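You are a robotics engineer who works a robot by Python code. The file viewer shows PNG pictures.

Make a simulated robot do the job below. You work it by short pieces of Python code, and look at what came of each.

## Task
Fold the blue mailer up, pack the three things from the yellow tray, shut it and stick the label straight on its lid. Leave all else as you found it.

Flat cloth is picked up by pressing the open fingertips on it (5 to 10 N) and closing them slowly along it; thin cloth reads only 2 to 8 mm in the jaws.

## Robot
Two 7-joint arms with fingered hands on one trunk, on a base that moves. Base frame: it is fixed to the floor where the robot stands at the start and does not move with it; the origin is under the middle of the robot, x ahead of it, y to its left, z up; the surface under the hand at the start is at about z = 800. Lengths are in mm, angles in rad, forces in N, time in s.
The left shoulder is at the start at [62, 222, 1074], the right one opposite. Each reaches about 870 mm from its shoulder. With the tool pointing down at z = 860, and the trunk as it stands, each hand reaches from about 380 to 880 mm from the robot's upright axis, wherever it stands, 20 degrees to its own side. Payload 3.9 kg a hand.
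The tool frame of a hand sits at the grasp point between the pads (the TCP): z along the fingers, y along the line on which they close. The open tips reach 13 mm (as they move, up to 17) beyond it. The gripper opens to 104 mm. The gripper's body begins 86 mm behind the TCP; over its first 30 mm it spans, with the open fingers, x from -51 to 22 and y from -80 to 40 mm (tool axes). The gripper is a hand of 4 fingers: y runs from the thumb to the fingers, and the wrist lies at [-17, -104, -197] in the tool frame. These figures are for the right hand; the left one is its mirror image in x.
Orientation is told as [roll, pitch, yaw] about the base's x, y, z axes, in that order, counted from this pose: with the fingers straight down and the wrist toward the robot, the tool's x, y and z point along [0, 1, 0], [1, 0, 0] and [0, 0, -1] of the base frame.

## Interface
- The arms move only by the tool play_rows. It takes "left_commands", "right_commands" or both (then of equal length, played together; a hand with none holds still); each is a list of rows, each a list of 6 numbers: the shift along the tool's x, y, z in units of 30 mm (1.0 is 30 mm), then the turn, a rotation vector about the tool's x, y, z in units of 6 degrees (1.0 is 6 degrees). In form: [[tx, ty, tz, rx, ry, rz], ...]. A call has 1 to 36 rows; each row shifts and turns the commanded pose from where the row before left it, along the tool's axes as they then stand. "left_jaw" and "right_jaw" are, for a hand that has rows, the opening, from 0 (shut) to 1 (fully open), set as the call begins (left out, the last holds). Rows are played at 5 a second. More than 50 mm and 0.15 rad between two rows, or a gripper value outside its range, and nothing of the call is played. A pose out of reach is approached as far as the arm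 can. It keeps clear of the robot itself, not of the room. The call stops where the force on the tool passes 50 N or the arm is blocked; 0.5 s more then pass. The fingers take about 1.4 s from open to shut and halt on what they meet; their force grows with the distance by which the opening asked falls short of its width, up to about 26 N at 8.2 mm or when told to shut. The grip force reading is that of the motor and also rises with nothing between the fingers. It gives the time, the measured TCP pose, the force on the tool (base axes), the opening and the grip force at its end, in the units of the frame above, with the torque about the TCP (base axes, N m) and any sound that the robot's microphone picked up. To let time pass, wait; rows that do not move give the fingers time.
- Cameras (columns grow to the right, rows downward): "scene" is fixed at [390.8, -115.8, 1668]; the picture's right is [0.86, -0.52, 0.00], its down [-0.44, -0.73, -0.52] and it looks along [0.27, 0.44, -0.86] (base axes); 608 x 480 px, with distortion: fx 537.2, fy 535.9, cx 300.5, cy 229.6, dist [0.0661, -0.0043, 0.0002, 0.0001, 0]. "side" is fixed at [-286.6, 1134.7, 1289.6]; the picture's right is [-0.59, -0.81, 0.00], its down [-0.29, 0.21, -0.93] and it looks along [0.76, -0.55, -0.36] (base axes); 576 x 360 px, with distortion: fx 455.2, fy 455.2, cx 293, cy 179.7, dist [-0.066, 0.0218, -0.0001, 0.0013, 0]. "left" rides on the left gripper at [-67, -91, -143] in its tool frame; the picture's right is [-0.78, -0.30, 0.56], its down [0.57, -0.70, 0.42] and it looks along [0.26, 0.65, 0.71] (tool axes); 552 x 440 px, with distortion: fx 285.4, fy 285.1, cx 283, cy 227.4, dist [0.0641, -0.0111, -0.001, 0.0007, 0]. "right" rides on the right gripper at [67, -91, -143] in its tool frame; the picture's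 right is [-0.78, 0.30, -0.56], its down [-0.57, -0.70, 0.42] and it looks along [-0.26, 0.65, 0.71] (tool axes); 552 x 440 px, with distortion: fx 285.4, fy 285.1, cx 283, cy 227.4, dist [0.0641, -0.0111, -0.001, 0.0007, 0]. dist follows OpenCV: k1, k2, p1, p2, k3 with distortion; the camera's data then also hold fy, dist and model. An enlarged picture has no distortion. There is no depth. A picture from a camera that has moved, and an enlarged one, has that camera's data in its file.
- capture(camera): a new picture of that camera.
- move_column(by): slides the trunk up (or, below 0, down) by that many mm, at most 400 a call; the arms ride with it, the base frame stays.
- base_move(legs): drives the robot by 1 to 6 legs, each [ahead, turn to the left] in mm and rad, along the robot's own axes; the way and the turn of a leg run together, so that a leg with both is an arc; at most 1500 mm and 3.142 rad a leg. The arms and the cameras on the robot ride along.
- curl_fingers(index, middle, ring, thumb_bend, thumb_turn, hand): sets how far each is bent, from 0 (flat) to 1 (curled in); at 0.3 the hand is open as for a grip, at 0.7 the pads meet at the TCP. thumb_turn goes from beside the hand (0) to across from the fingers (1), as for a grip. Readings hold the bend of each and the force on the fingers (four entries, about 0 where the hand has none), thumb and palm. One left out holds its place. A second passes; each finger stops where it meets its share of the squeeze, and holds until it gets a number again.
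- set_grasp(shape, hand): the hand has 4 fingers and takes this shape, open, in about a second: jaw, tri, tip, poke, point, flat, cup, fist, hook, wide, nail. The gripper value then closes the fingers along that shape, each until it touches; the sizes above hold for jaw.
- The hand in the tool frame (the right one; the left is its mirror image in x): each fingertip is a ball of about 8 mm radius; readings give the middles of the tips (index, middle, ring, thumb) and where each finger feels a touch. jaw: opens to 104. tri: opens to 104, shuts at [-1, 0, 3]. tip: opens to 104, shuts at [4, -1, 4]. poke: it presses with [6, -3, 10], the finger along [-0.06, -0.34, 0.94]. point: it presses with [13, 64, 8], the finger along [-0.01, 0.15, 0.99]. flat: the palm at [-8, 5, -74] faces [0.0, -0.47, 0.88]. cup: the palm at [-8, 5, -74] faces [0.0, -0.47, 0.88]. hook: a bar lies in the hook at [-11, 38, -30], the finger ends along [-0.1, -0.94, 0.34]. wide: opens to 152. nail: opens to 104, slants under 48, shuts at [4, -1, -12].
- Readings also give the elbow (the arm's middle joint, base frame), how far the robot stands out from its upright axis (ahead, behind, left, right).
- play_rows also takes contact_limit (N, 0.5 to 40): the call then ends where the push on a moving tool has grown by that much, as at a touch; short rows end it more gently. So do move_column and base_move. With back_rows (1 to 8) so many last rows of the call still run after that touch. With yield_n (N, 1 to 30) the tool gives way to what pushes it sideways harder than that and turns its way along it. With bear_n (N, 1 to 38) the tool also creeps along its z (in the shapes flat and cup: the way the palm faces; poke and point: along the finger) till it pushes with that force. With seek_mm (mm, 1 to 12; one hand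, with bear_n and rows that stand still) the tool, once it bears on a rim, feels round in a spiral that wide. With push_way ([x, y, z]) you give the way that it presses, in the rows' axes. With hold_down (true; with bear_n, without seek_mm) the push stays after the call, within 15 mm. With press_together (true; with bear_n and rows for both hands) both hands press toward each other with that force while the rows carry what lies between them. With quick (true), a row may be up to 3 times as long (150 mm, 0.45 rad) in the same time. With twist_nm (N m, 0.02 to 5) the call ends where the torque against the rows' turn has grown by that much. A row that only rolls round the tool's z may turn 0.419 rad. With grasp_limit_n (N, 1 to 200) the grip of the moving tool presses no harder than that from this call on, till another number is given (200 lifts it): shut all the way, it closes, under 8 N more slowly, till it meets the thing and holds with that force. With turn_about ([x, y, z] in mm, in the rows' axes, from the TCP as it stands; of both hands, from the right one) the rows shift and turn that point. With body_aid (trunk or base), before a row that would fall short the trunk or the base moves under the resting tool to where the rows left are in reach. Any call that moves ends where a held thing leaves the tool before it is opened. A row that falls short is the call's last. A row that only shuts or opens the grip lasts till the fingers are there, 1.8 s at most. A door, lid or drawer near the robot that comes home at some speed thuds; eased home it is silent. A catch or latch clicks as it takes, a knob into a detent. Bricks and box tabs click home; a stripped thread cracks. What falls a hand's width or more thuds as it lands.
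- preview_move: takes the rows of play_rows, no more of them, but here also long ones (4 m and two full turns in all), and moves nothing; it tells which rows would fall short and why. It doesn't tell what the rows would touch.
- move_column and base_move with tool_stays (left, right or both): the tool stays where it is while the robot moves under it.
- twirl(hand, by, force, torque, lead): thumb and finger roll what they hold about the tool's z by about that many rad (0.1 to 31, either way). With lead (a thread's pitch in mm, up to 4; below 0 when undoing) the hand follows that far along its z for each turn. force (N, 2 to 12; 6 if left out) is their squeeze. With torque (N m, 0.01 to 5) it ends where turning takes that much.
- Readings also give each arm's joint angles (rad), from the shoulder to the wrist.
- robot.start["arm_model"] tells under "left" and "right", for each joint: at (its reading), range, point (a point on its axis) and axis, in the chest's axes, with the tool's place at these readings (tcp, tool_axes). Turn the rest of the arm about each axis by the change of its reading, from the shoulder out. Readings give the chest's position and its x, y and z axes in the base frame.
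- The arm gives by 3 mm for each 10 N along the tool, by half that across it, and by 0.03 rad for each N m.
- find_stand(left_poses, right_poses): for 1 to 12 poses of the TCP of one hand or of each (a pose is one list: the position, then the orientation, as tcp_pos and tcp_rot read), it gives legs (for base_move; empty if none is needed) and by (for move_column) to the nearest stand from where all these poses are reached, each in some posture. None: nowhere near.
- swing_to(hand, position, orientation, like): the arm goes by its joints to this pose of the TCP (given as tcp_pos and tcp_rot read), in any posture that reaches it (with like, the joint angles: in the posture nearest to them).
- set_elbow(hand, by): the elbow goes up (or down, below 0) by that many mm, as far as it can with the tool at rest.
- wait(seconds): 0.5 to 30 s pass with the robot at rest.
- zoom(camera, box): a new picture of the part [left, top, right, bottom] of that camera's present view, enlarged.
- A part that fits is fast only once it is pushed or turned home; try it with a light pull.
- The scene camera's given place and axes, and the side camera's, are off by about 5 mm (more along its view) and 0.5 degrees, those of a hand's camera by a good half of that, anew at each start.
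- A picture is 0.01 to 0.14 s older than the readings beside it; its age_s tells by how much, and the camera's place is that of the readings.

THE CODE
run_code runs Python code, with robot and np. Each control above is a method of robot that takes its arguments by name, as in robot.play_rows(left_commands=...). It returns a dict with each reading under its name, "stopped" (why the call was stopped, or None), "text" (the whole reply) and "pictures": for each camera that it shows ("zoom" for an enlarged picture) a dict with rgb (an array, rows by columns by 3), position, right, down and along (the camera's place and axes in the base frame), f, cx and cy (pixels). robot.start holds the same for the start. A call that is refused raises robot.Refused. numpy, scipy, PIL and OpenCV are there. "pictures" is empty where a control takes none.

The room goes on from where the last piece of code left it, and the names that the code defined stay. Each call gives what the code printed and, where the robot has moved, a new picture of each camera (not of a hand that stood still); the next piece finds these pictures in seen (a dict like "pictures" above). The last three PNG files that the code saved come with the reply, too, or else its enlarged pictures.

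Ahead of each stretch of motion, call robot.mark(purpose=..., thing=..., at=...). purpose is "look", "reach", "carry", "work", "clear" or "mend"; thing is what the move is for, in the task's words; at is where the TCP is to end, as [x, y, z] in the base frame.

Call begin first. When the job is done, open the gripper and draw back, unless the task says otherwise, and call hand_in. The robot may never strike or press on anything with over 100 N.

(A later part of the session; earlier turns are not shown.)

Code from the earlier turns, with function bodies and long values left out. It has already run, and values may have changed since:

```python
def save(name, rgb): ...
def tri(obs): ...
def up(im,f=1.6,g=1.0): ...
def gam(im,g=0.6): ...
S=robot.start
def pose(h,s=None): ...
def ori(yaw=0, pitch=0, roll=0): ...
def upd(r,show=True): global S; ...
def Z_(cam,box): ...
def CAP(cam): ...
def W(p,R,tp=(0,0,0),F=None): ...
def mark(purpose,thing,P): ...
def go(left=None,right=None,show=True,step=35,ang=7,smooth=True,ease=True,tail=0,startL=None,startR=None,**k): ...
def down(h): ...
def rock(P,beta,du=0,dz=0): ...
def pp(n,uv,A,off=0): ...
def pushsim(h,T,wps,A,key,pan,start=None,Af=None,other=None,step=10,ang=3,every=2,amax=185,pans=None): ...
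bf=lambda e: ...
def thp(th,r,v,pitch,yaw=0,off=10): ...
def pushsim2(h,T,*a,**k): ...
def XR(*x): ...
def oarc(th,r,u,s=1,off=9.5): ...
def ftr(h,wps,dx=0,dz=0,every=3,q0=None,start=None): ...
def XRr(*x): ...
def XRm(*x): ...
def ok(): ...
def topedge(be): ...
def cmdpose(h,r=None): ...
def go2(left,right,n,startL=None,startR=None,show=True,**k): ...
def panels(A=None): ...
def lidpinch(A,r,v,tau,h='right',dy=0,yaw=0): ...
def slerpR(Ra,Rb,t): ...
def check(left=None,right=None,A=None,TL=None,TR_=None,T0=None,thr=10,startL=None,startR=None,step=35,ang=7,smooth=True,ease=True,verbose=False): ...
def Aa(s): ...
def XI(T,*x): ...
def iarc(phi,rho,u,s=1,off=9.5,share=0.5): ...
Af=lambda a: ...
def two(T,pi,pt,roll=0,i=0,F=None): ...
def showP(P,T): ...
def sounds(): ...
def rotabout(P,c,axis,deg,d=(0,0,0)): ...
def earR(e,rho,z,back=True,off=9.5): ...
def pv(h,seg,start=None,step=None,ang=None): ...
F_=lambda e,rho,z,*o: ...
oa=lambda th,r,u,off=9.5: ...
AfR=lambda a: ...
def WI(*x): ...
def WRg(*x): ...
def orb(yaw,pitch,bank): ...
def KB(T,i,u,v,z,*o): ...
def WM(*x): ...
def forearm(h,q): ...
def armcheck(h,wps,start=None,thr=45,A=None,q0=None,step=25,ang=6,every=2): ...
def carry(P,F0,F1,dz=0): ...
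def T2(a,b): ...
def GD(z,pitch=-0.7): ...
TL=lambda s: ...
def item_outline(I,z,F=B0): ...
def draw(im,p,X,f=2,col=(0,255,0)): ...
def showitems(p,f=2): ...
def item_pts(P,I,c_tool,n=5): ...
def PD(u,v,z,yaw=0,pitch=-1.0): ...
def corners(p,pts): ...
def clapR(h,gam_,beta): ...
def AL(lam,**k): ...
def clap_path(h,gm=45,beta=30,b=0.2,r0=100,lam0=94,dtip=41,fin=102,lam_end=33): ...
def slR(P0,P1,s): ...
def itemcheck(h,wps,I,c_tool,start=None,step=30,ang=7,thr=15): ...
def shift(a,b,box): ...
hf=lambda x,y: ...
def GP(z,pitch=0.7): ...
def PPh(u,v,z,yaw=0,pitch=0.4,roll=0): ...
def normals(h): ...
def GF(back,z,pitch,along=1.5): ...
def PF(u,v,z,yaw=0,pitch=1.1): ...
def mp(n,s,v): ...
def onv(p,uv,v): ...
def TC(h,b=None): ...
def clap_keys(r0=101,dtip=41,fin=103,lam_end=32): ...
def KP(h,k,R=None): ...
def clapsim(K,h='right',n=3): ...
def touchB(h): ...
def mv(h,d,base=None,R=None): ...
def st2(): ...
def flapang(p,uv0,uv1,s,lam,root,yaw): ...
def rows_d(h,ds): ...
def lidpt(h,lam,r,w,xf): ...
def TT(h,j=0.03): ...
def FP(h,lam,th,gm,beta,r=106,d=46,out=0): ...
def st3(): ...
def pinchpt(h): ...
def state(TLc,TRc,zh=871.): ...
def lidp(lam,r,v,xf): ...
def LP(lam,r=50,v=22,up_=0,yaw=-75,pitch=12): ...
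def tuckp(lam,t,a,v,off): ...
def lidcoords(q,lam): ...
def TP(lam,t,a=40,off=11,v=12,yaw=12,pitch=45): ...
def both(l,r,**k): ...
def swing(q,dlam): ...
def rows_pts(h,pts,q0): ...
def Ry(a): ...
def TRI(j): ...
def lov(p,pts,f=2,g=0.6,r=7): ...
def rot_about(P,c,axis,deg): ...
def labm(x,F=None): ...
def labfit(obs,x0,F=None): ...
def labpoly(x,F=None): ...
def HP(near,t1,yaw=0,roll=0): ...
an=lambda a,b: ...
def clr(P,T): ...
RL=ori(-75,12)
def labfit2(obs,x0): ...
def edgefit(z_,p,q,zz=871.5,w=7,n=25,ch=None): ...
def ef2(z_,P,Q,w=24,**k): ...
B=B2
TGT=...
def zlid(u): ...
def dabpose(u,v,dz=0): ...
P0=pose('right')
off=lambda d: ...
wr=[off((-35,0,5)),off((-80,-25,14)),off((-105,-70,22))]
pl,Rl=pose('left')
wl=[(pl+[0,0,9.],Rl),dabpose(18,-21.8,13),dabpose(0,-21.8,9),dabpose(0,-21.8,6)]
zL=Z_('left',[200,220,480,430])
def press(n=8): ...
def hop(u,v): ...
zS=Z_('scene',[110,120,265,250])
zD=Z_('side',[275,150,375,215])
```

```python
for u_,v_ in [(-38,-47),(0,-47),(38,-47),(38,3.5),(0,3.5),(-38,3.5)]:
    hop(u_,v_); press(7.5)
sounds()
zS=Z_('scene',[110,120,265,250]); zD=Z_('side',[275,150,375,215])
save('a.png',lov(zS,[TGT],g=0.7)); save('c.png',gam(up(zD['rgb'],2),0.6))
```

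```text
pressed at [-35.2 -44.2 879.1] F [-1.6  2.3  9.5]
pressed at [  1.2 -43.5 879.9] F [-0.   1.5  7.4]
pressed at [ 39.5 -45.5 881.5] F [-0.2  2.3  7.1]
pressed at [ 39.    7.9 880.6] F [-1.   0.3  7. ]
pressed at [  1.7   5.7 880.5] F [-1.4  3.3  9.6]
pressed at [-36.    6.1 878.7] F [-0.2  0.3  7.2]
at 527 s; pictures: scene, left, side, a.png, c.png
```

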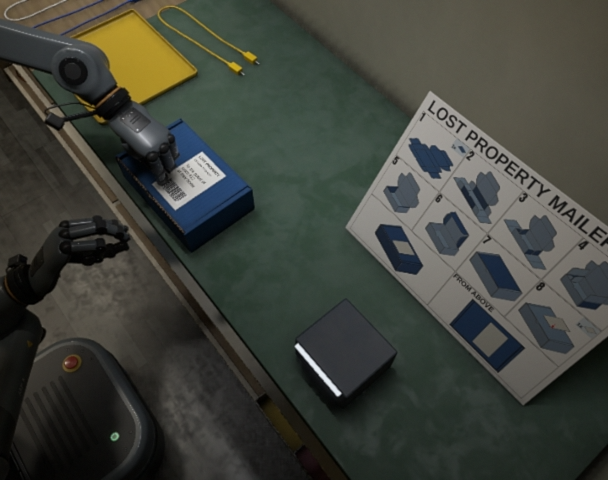

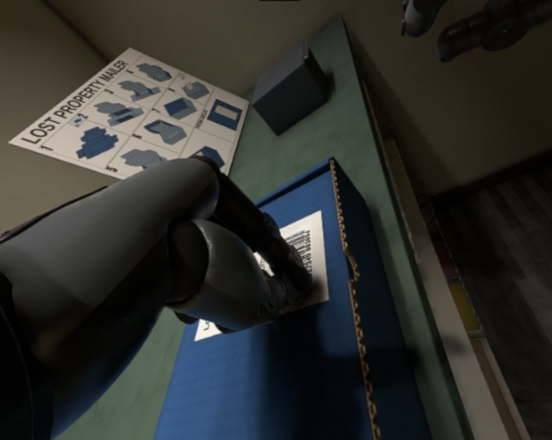

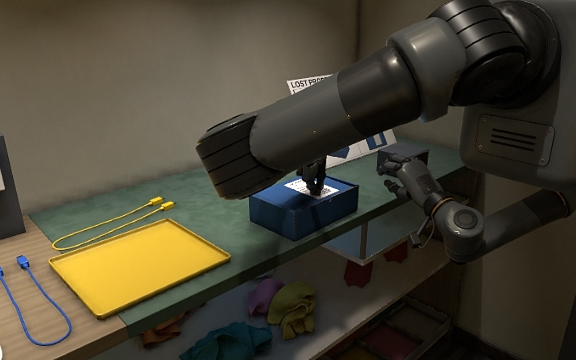

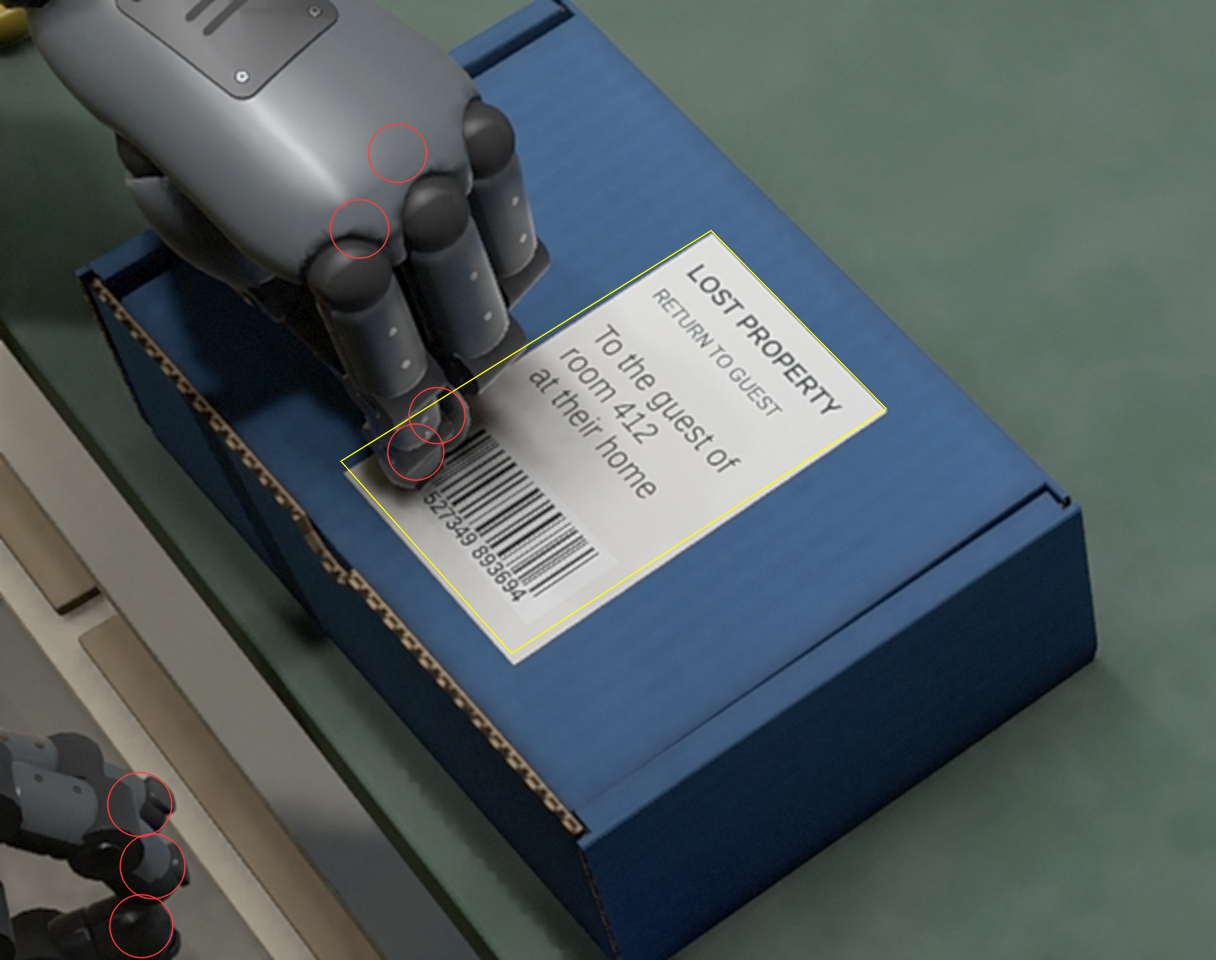

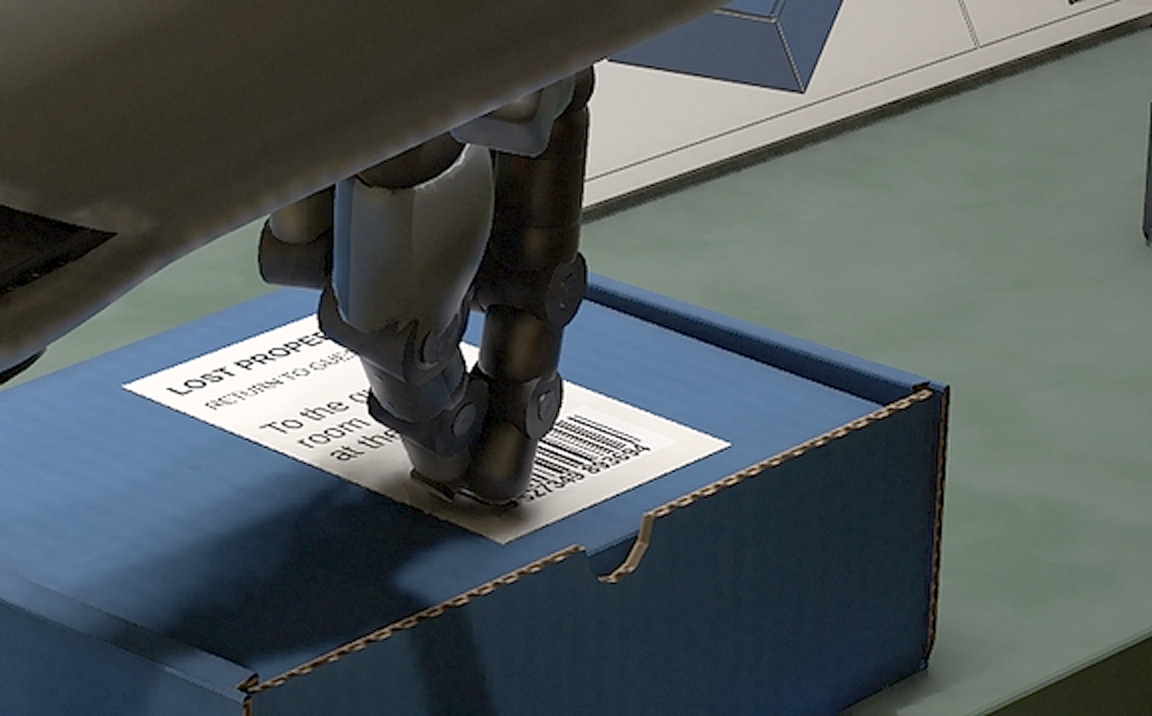

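```python
st=cmdpose('left'); b=B.l(pose('left')[0])
wl=[W((b[0],b[1]+2,b[2]+28),RL),W((-55,50,965),ori(-70,14)),W((-95,135,1015),ori(-60,16))]
P0=pose('right'); wr=[(P0[0]+B.R@np.array([-25,-60,25.]),P0[1])]
if pv('left',wl,start=st,step=30,ang=6) and pv('right',wr,step=30,ang=6):
    mark('clear','blue mailer',wl[-1])
    r=go(left=wl,right=wr,startL=st,step=30,left_jaw=1.0,right_jaw=1.0,tail=1); sounds()
zS=Z_('scene',[105,110,270,260]); zD=Z_('side',[240,160,370,250]); 
save('a.png',gam(up(zS['rgb'],2),0.7)); save('c.png',gam(up(zD['rgb'],2),0.6)); save('b.png',gam(up(CAP('scene')['rgb'],2),0.7))
```

```text
8 every row is in reach
3 every row is in reach
t 529.5 stopped: None
  L box [ -94.   134.  1013.5] rpy [  0.3 -15.9 -60.1] F [ 0.4 -0.1  0.1] w 101.9 ff [0.0, 0.0, 0.0, 0.1, 0.1, 0.1]
  R box [-190.1 -149.7  947.9] rpy [-33.3 -69.4  11.6] F [ 1.2 -0.4  0.5] w 103.9 ff [0.0, 0.0, 0.1, 0.0, 0.1, 0.0]
at 530 s; pictures: scene, right, left, side, a.png, c.png, b.png
```

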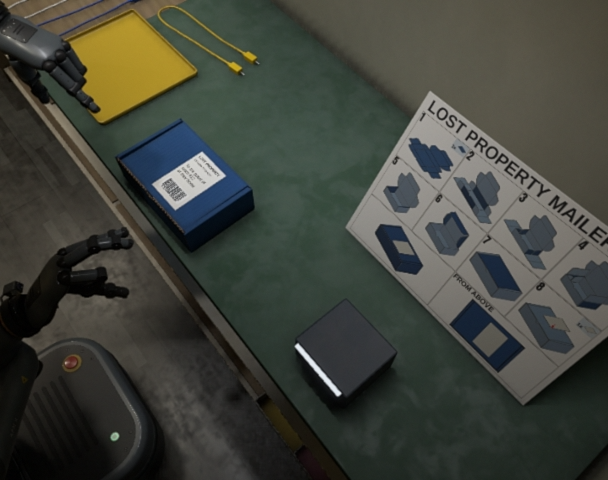

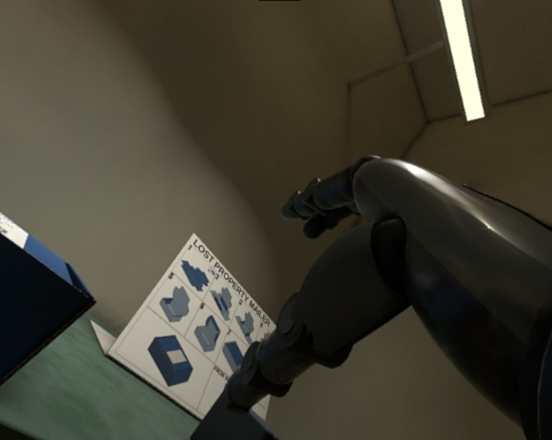

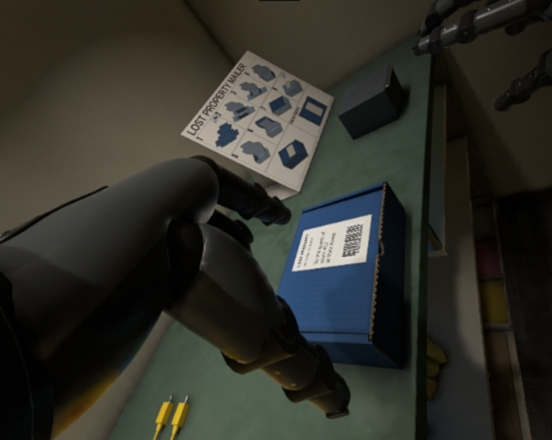

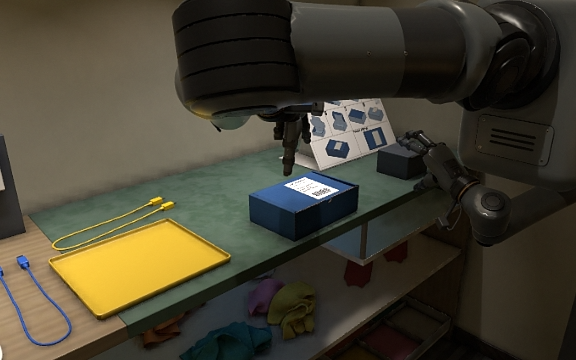

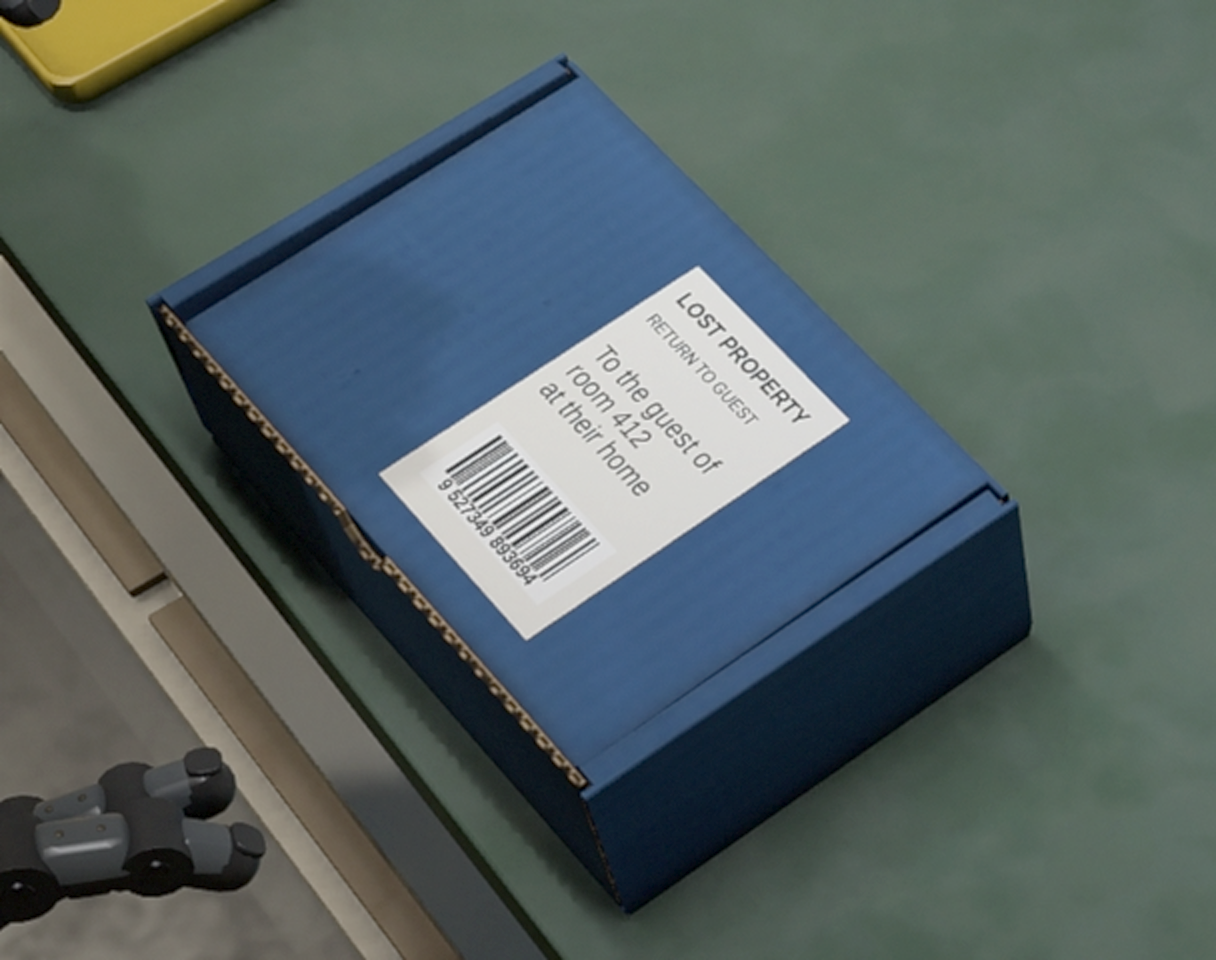

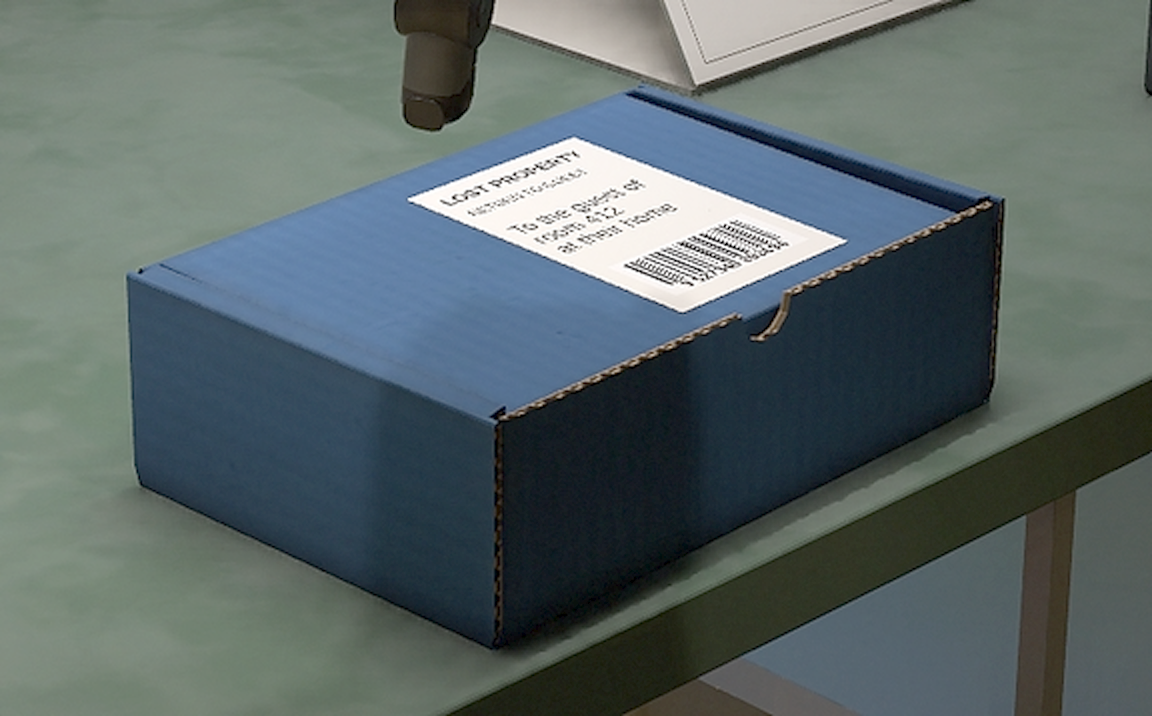

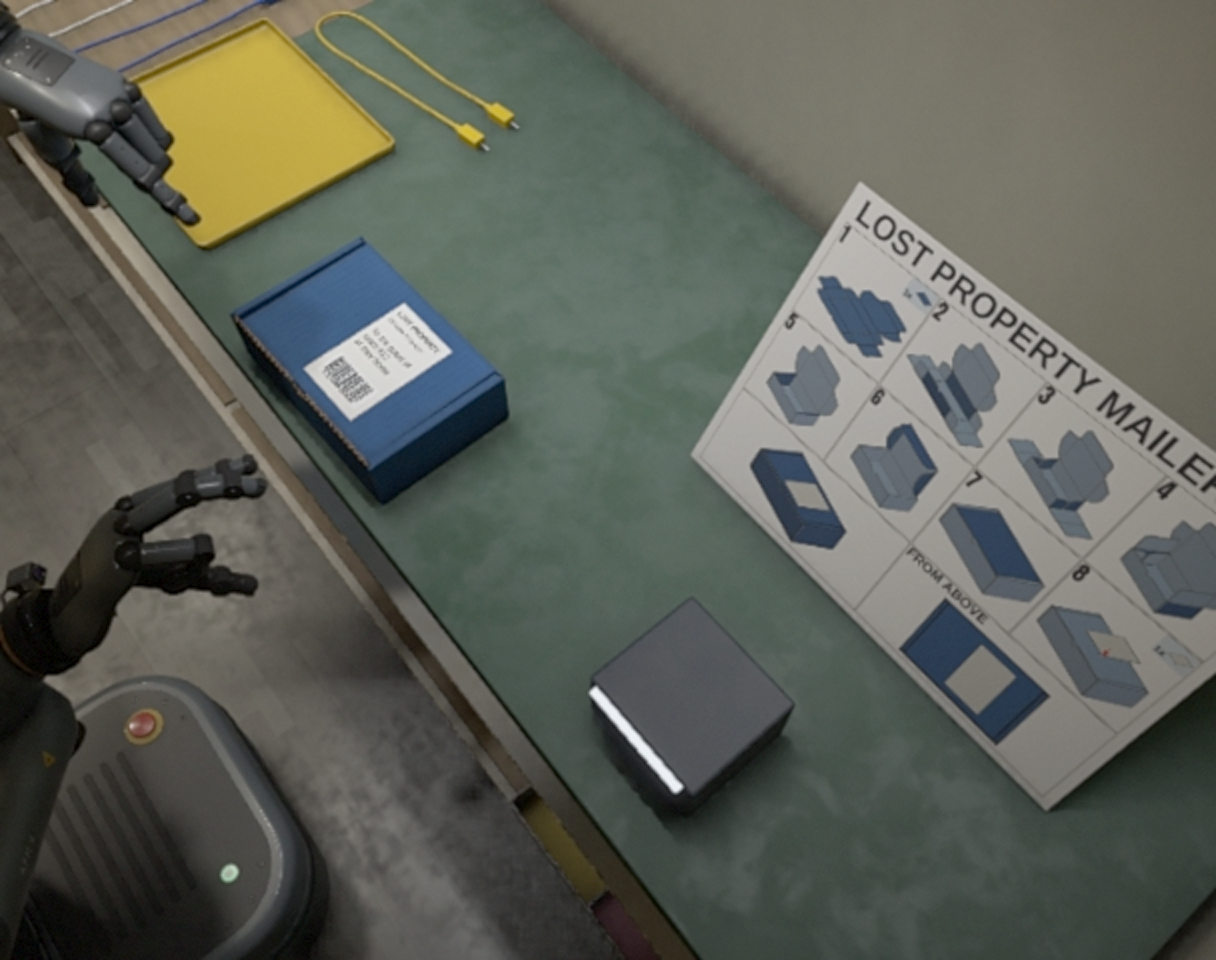

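```python
sc={'FL':(698,266),'FR':(849,420),'NR':(528,639),'NL':(378,474)}; sd={'FL':(407,199),'FR':(576,138),'NR':(848,241),'NL':(682,313)}
Q={}
for k in sc: X,e=tri([(zS,hf(*sc[k])),(zD,hf(*sd[k]))]); Q[k]=B.l(X); print(k,Q[k].round(1),e)
print('label far',edgefit(zS,sc['FL'],sc['FR'],zz=871),'near',edgefit(zS,sc['NL'],sc['NR'],zz=868))
print('lid back',ef2(zS,[74.6,-100,871.5],[74.6,95,871.5],w=10,ch=(0,1,-1)))
print('long edges',an(Q['NL'],Q['FL']).round(2),an(Q['NR'],Q['FR']).round(2))
s0=robot.start['pictures']; a=CAP('scene'); b=CAP('side')
save('a.png',gam(np.hstack([s0['scene']['rgb'],a['rgb']]),0.7)); save('b.png',gam(np.vstack([s0['side']['rgb'],b['rgb']]),0.7))
z=Z_('side',[240,160,370,250]); save('c.png',gam(up(z['rgb'],2),0.6))
```

```text
FL [ 56.6  15.4 870.8] [0.1, 0.1]
FR [ 56.1 -60.6 870.8] [0.5, 0.5]
NR [-56.7 -60.5 867. ] [0.5, 0.5]
NL [-57.1  15.9 866.9] [0.1, 0.1]
label far (array([ 56.6, -22.9]), np.float64(-0.04), np.float64(0.03)) near (array([-57.2, -23.4]), np.float64(0.01), np.float64(0.02))
lid back (array([74.7, -5.1]), np.float64(0.27), np.float64(0.05))
long edges -0.24 -0.05
at 530 s; pictures: a.png, b.png, c.png
```

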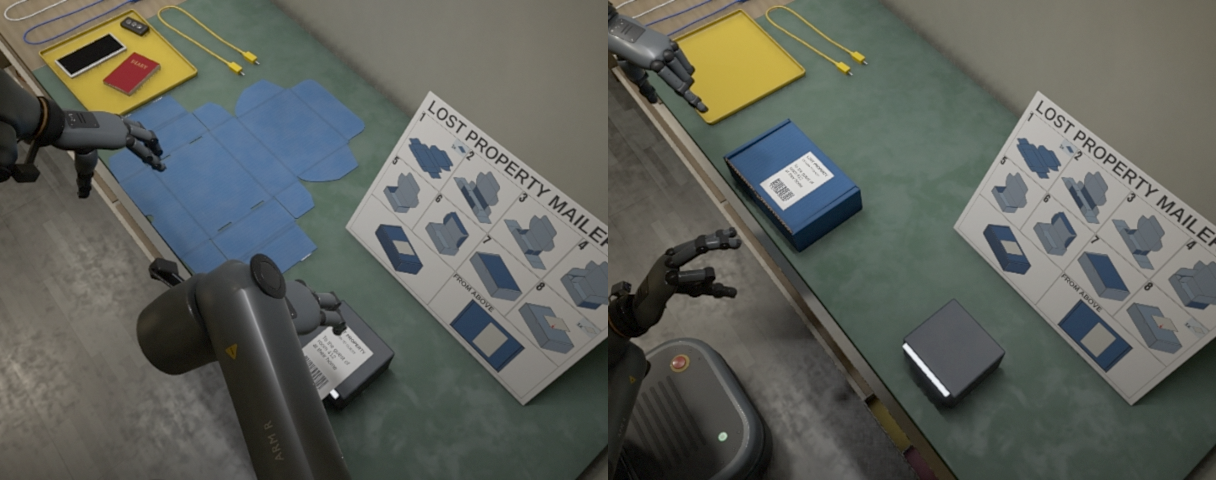

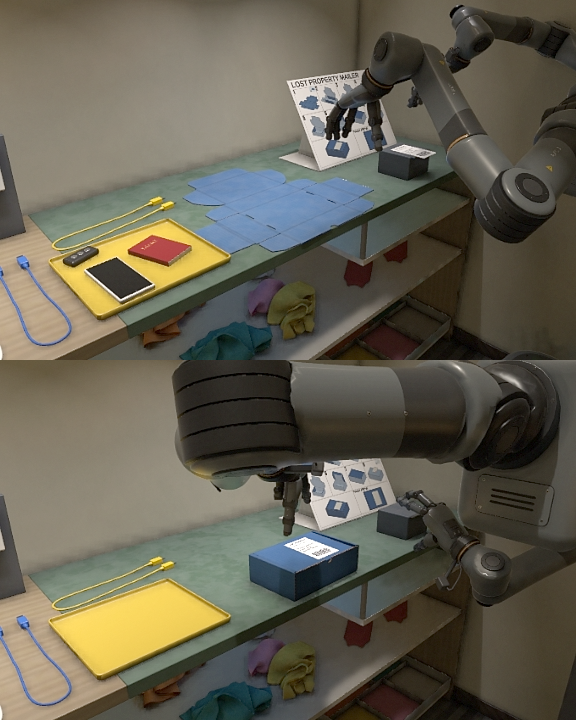

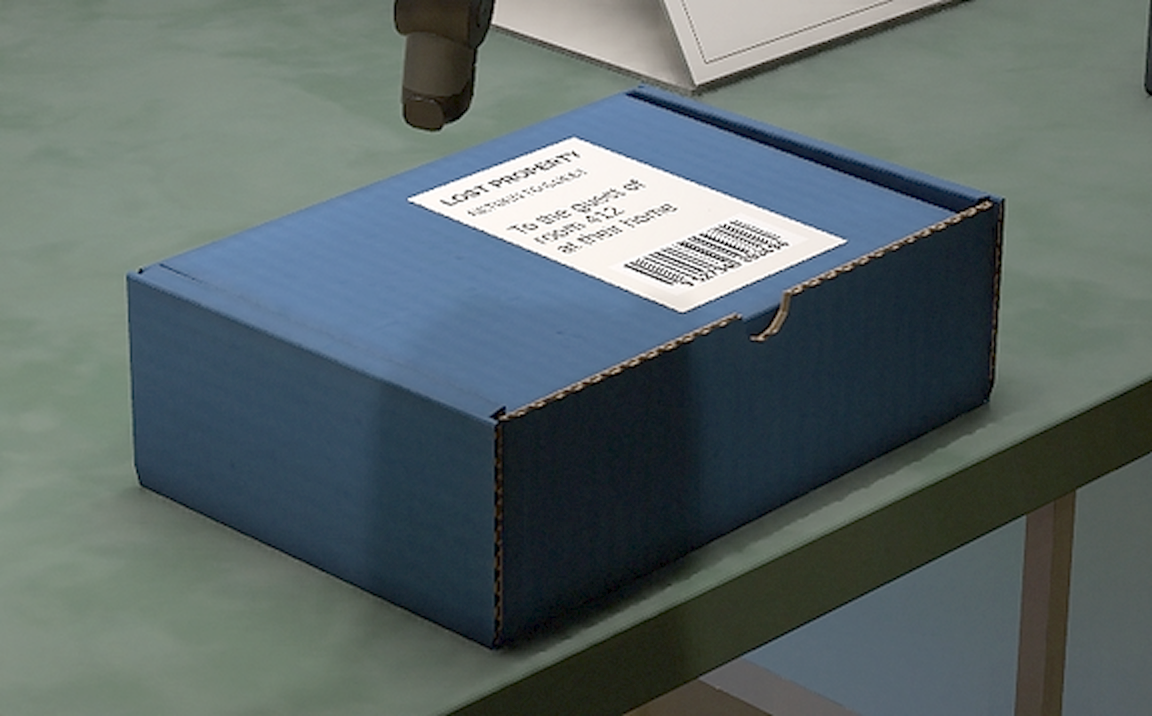

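Request:
hand_in()

```text
Handed in.
```

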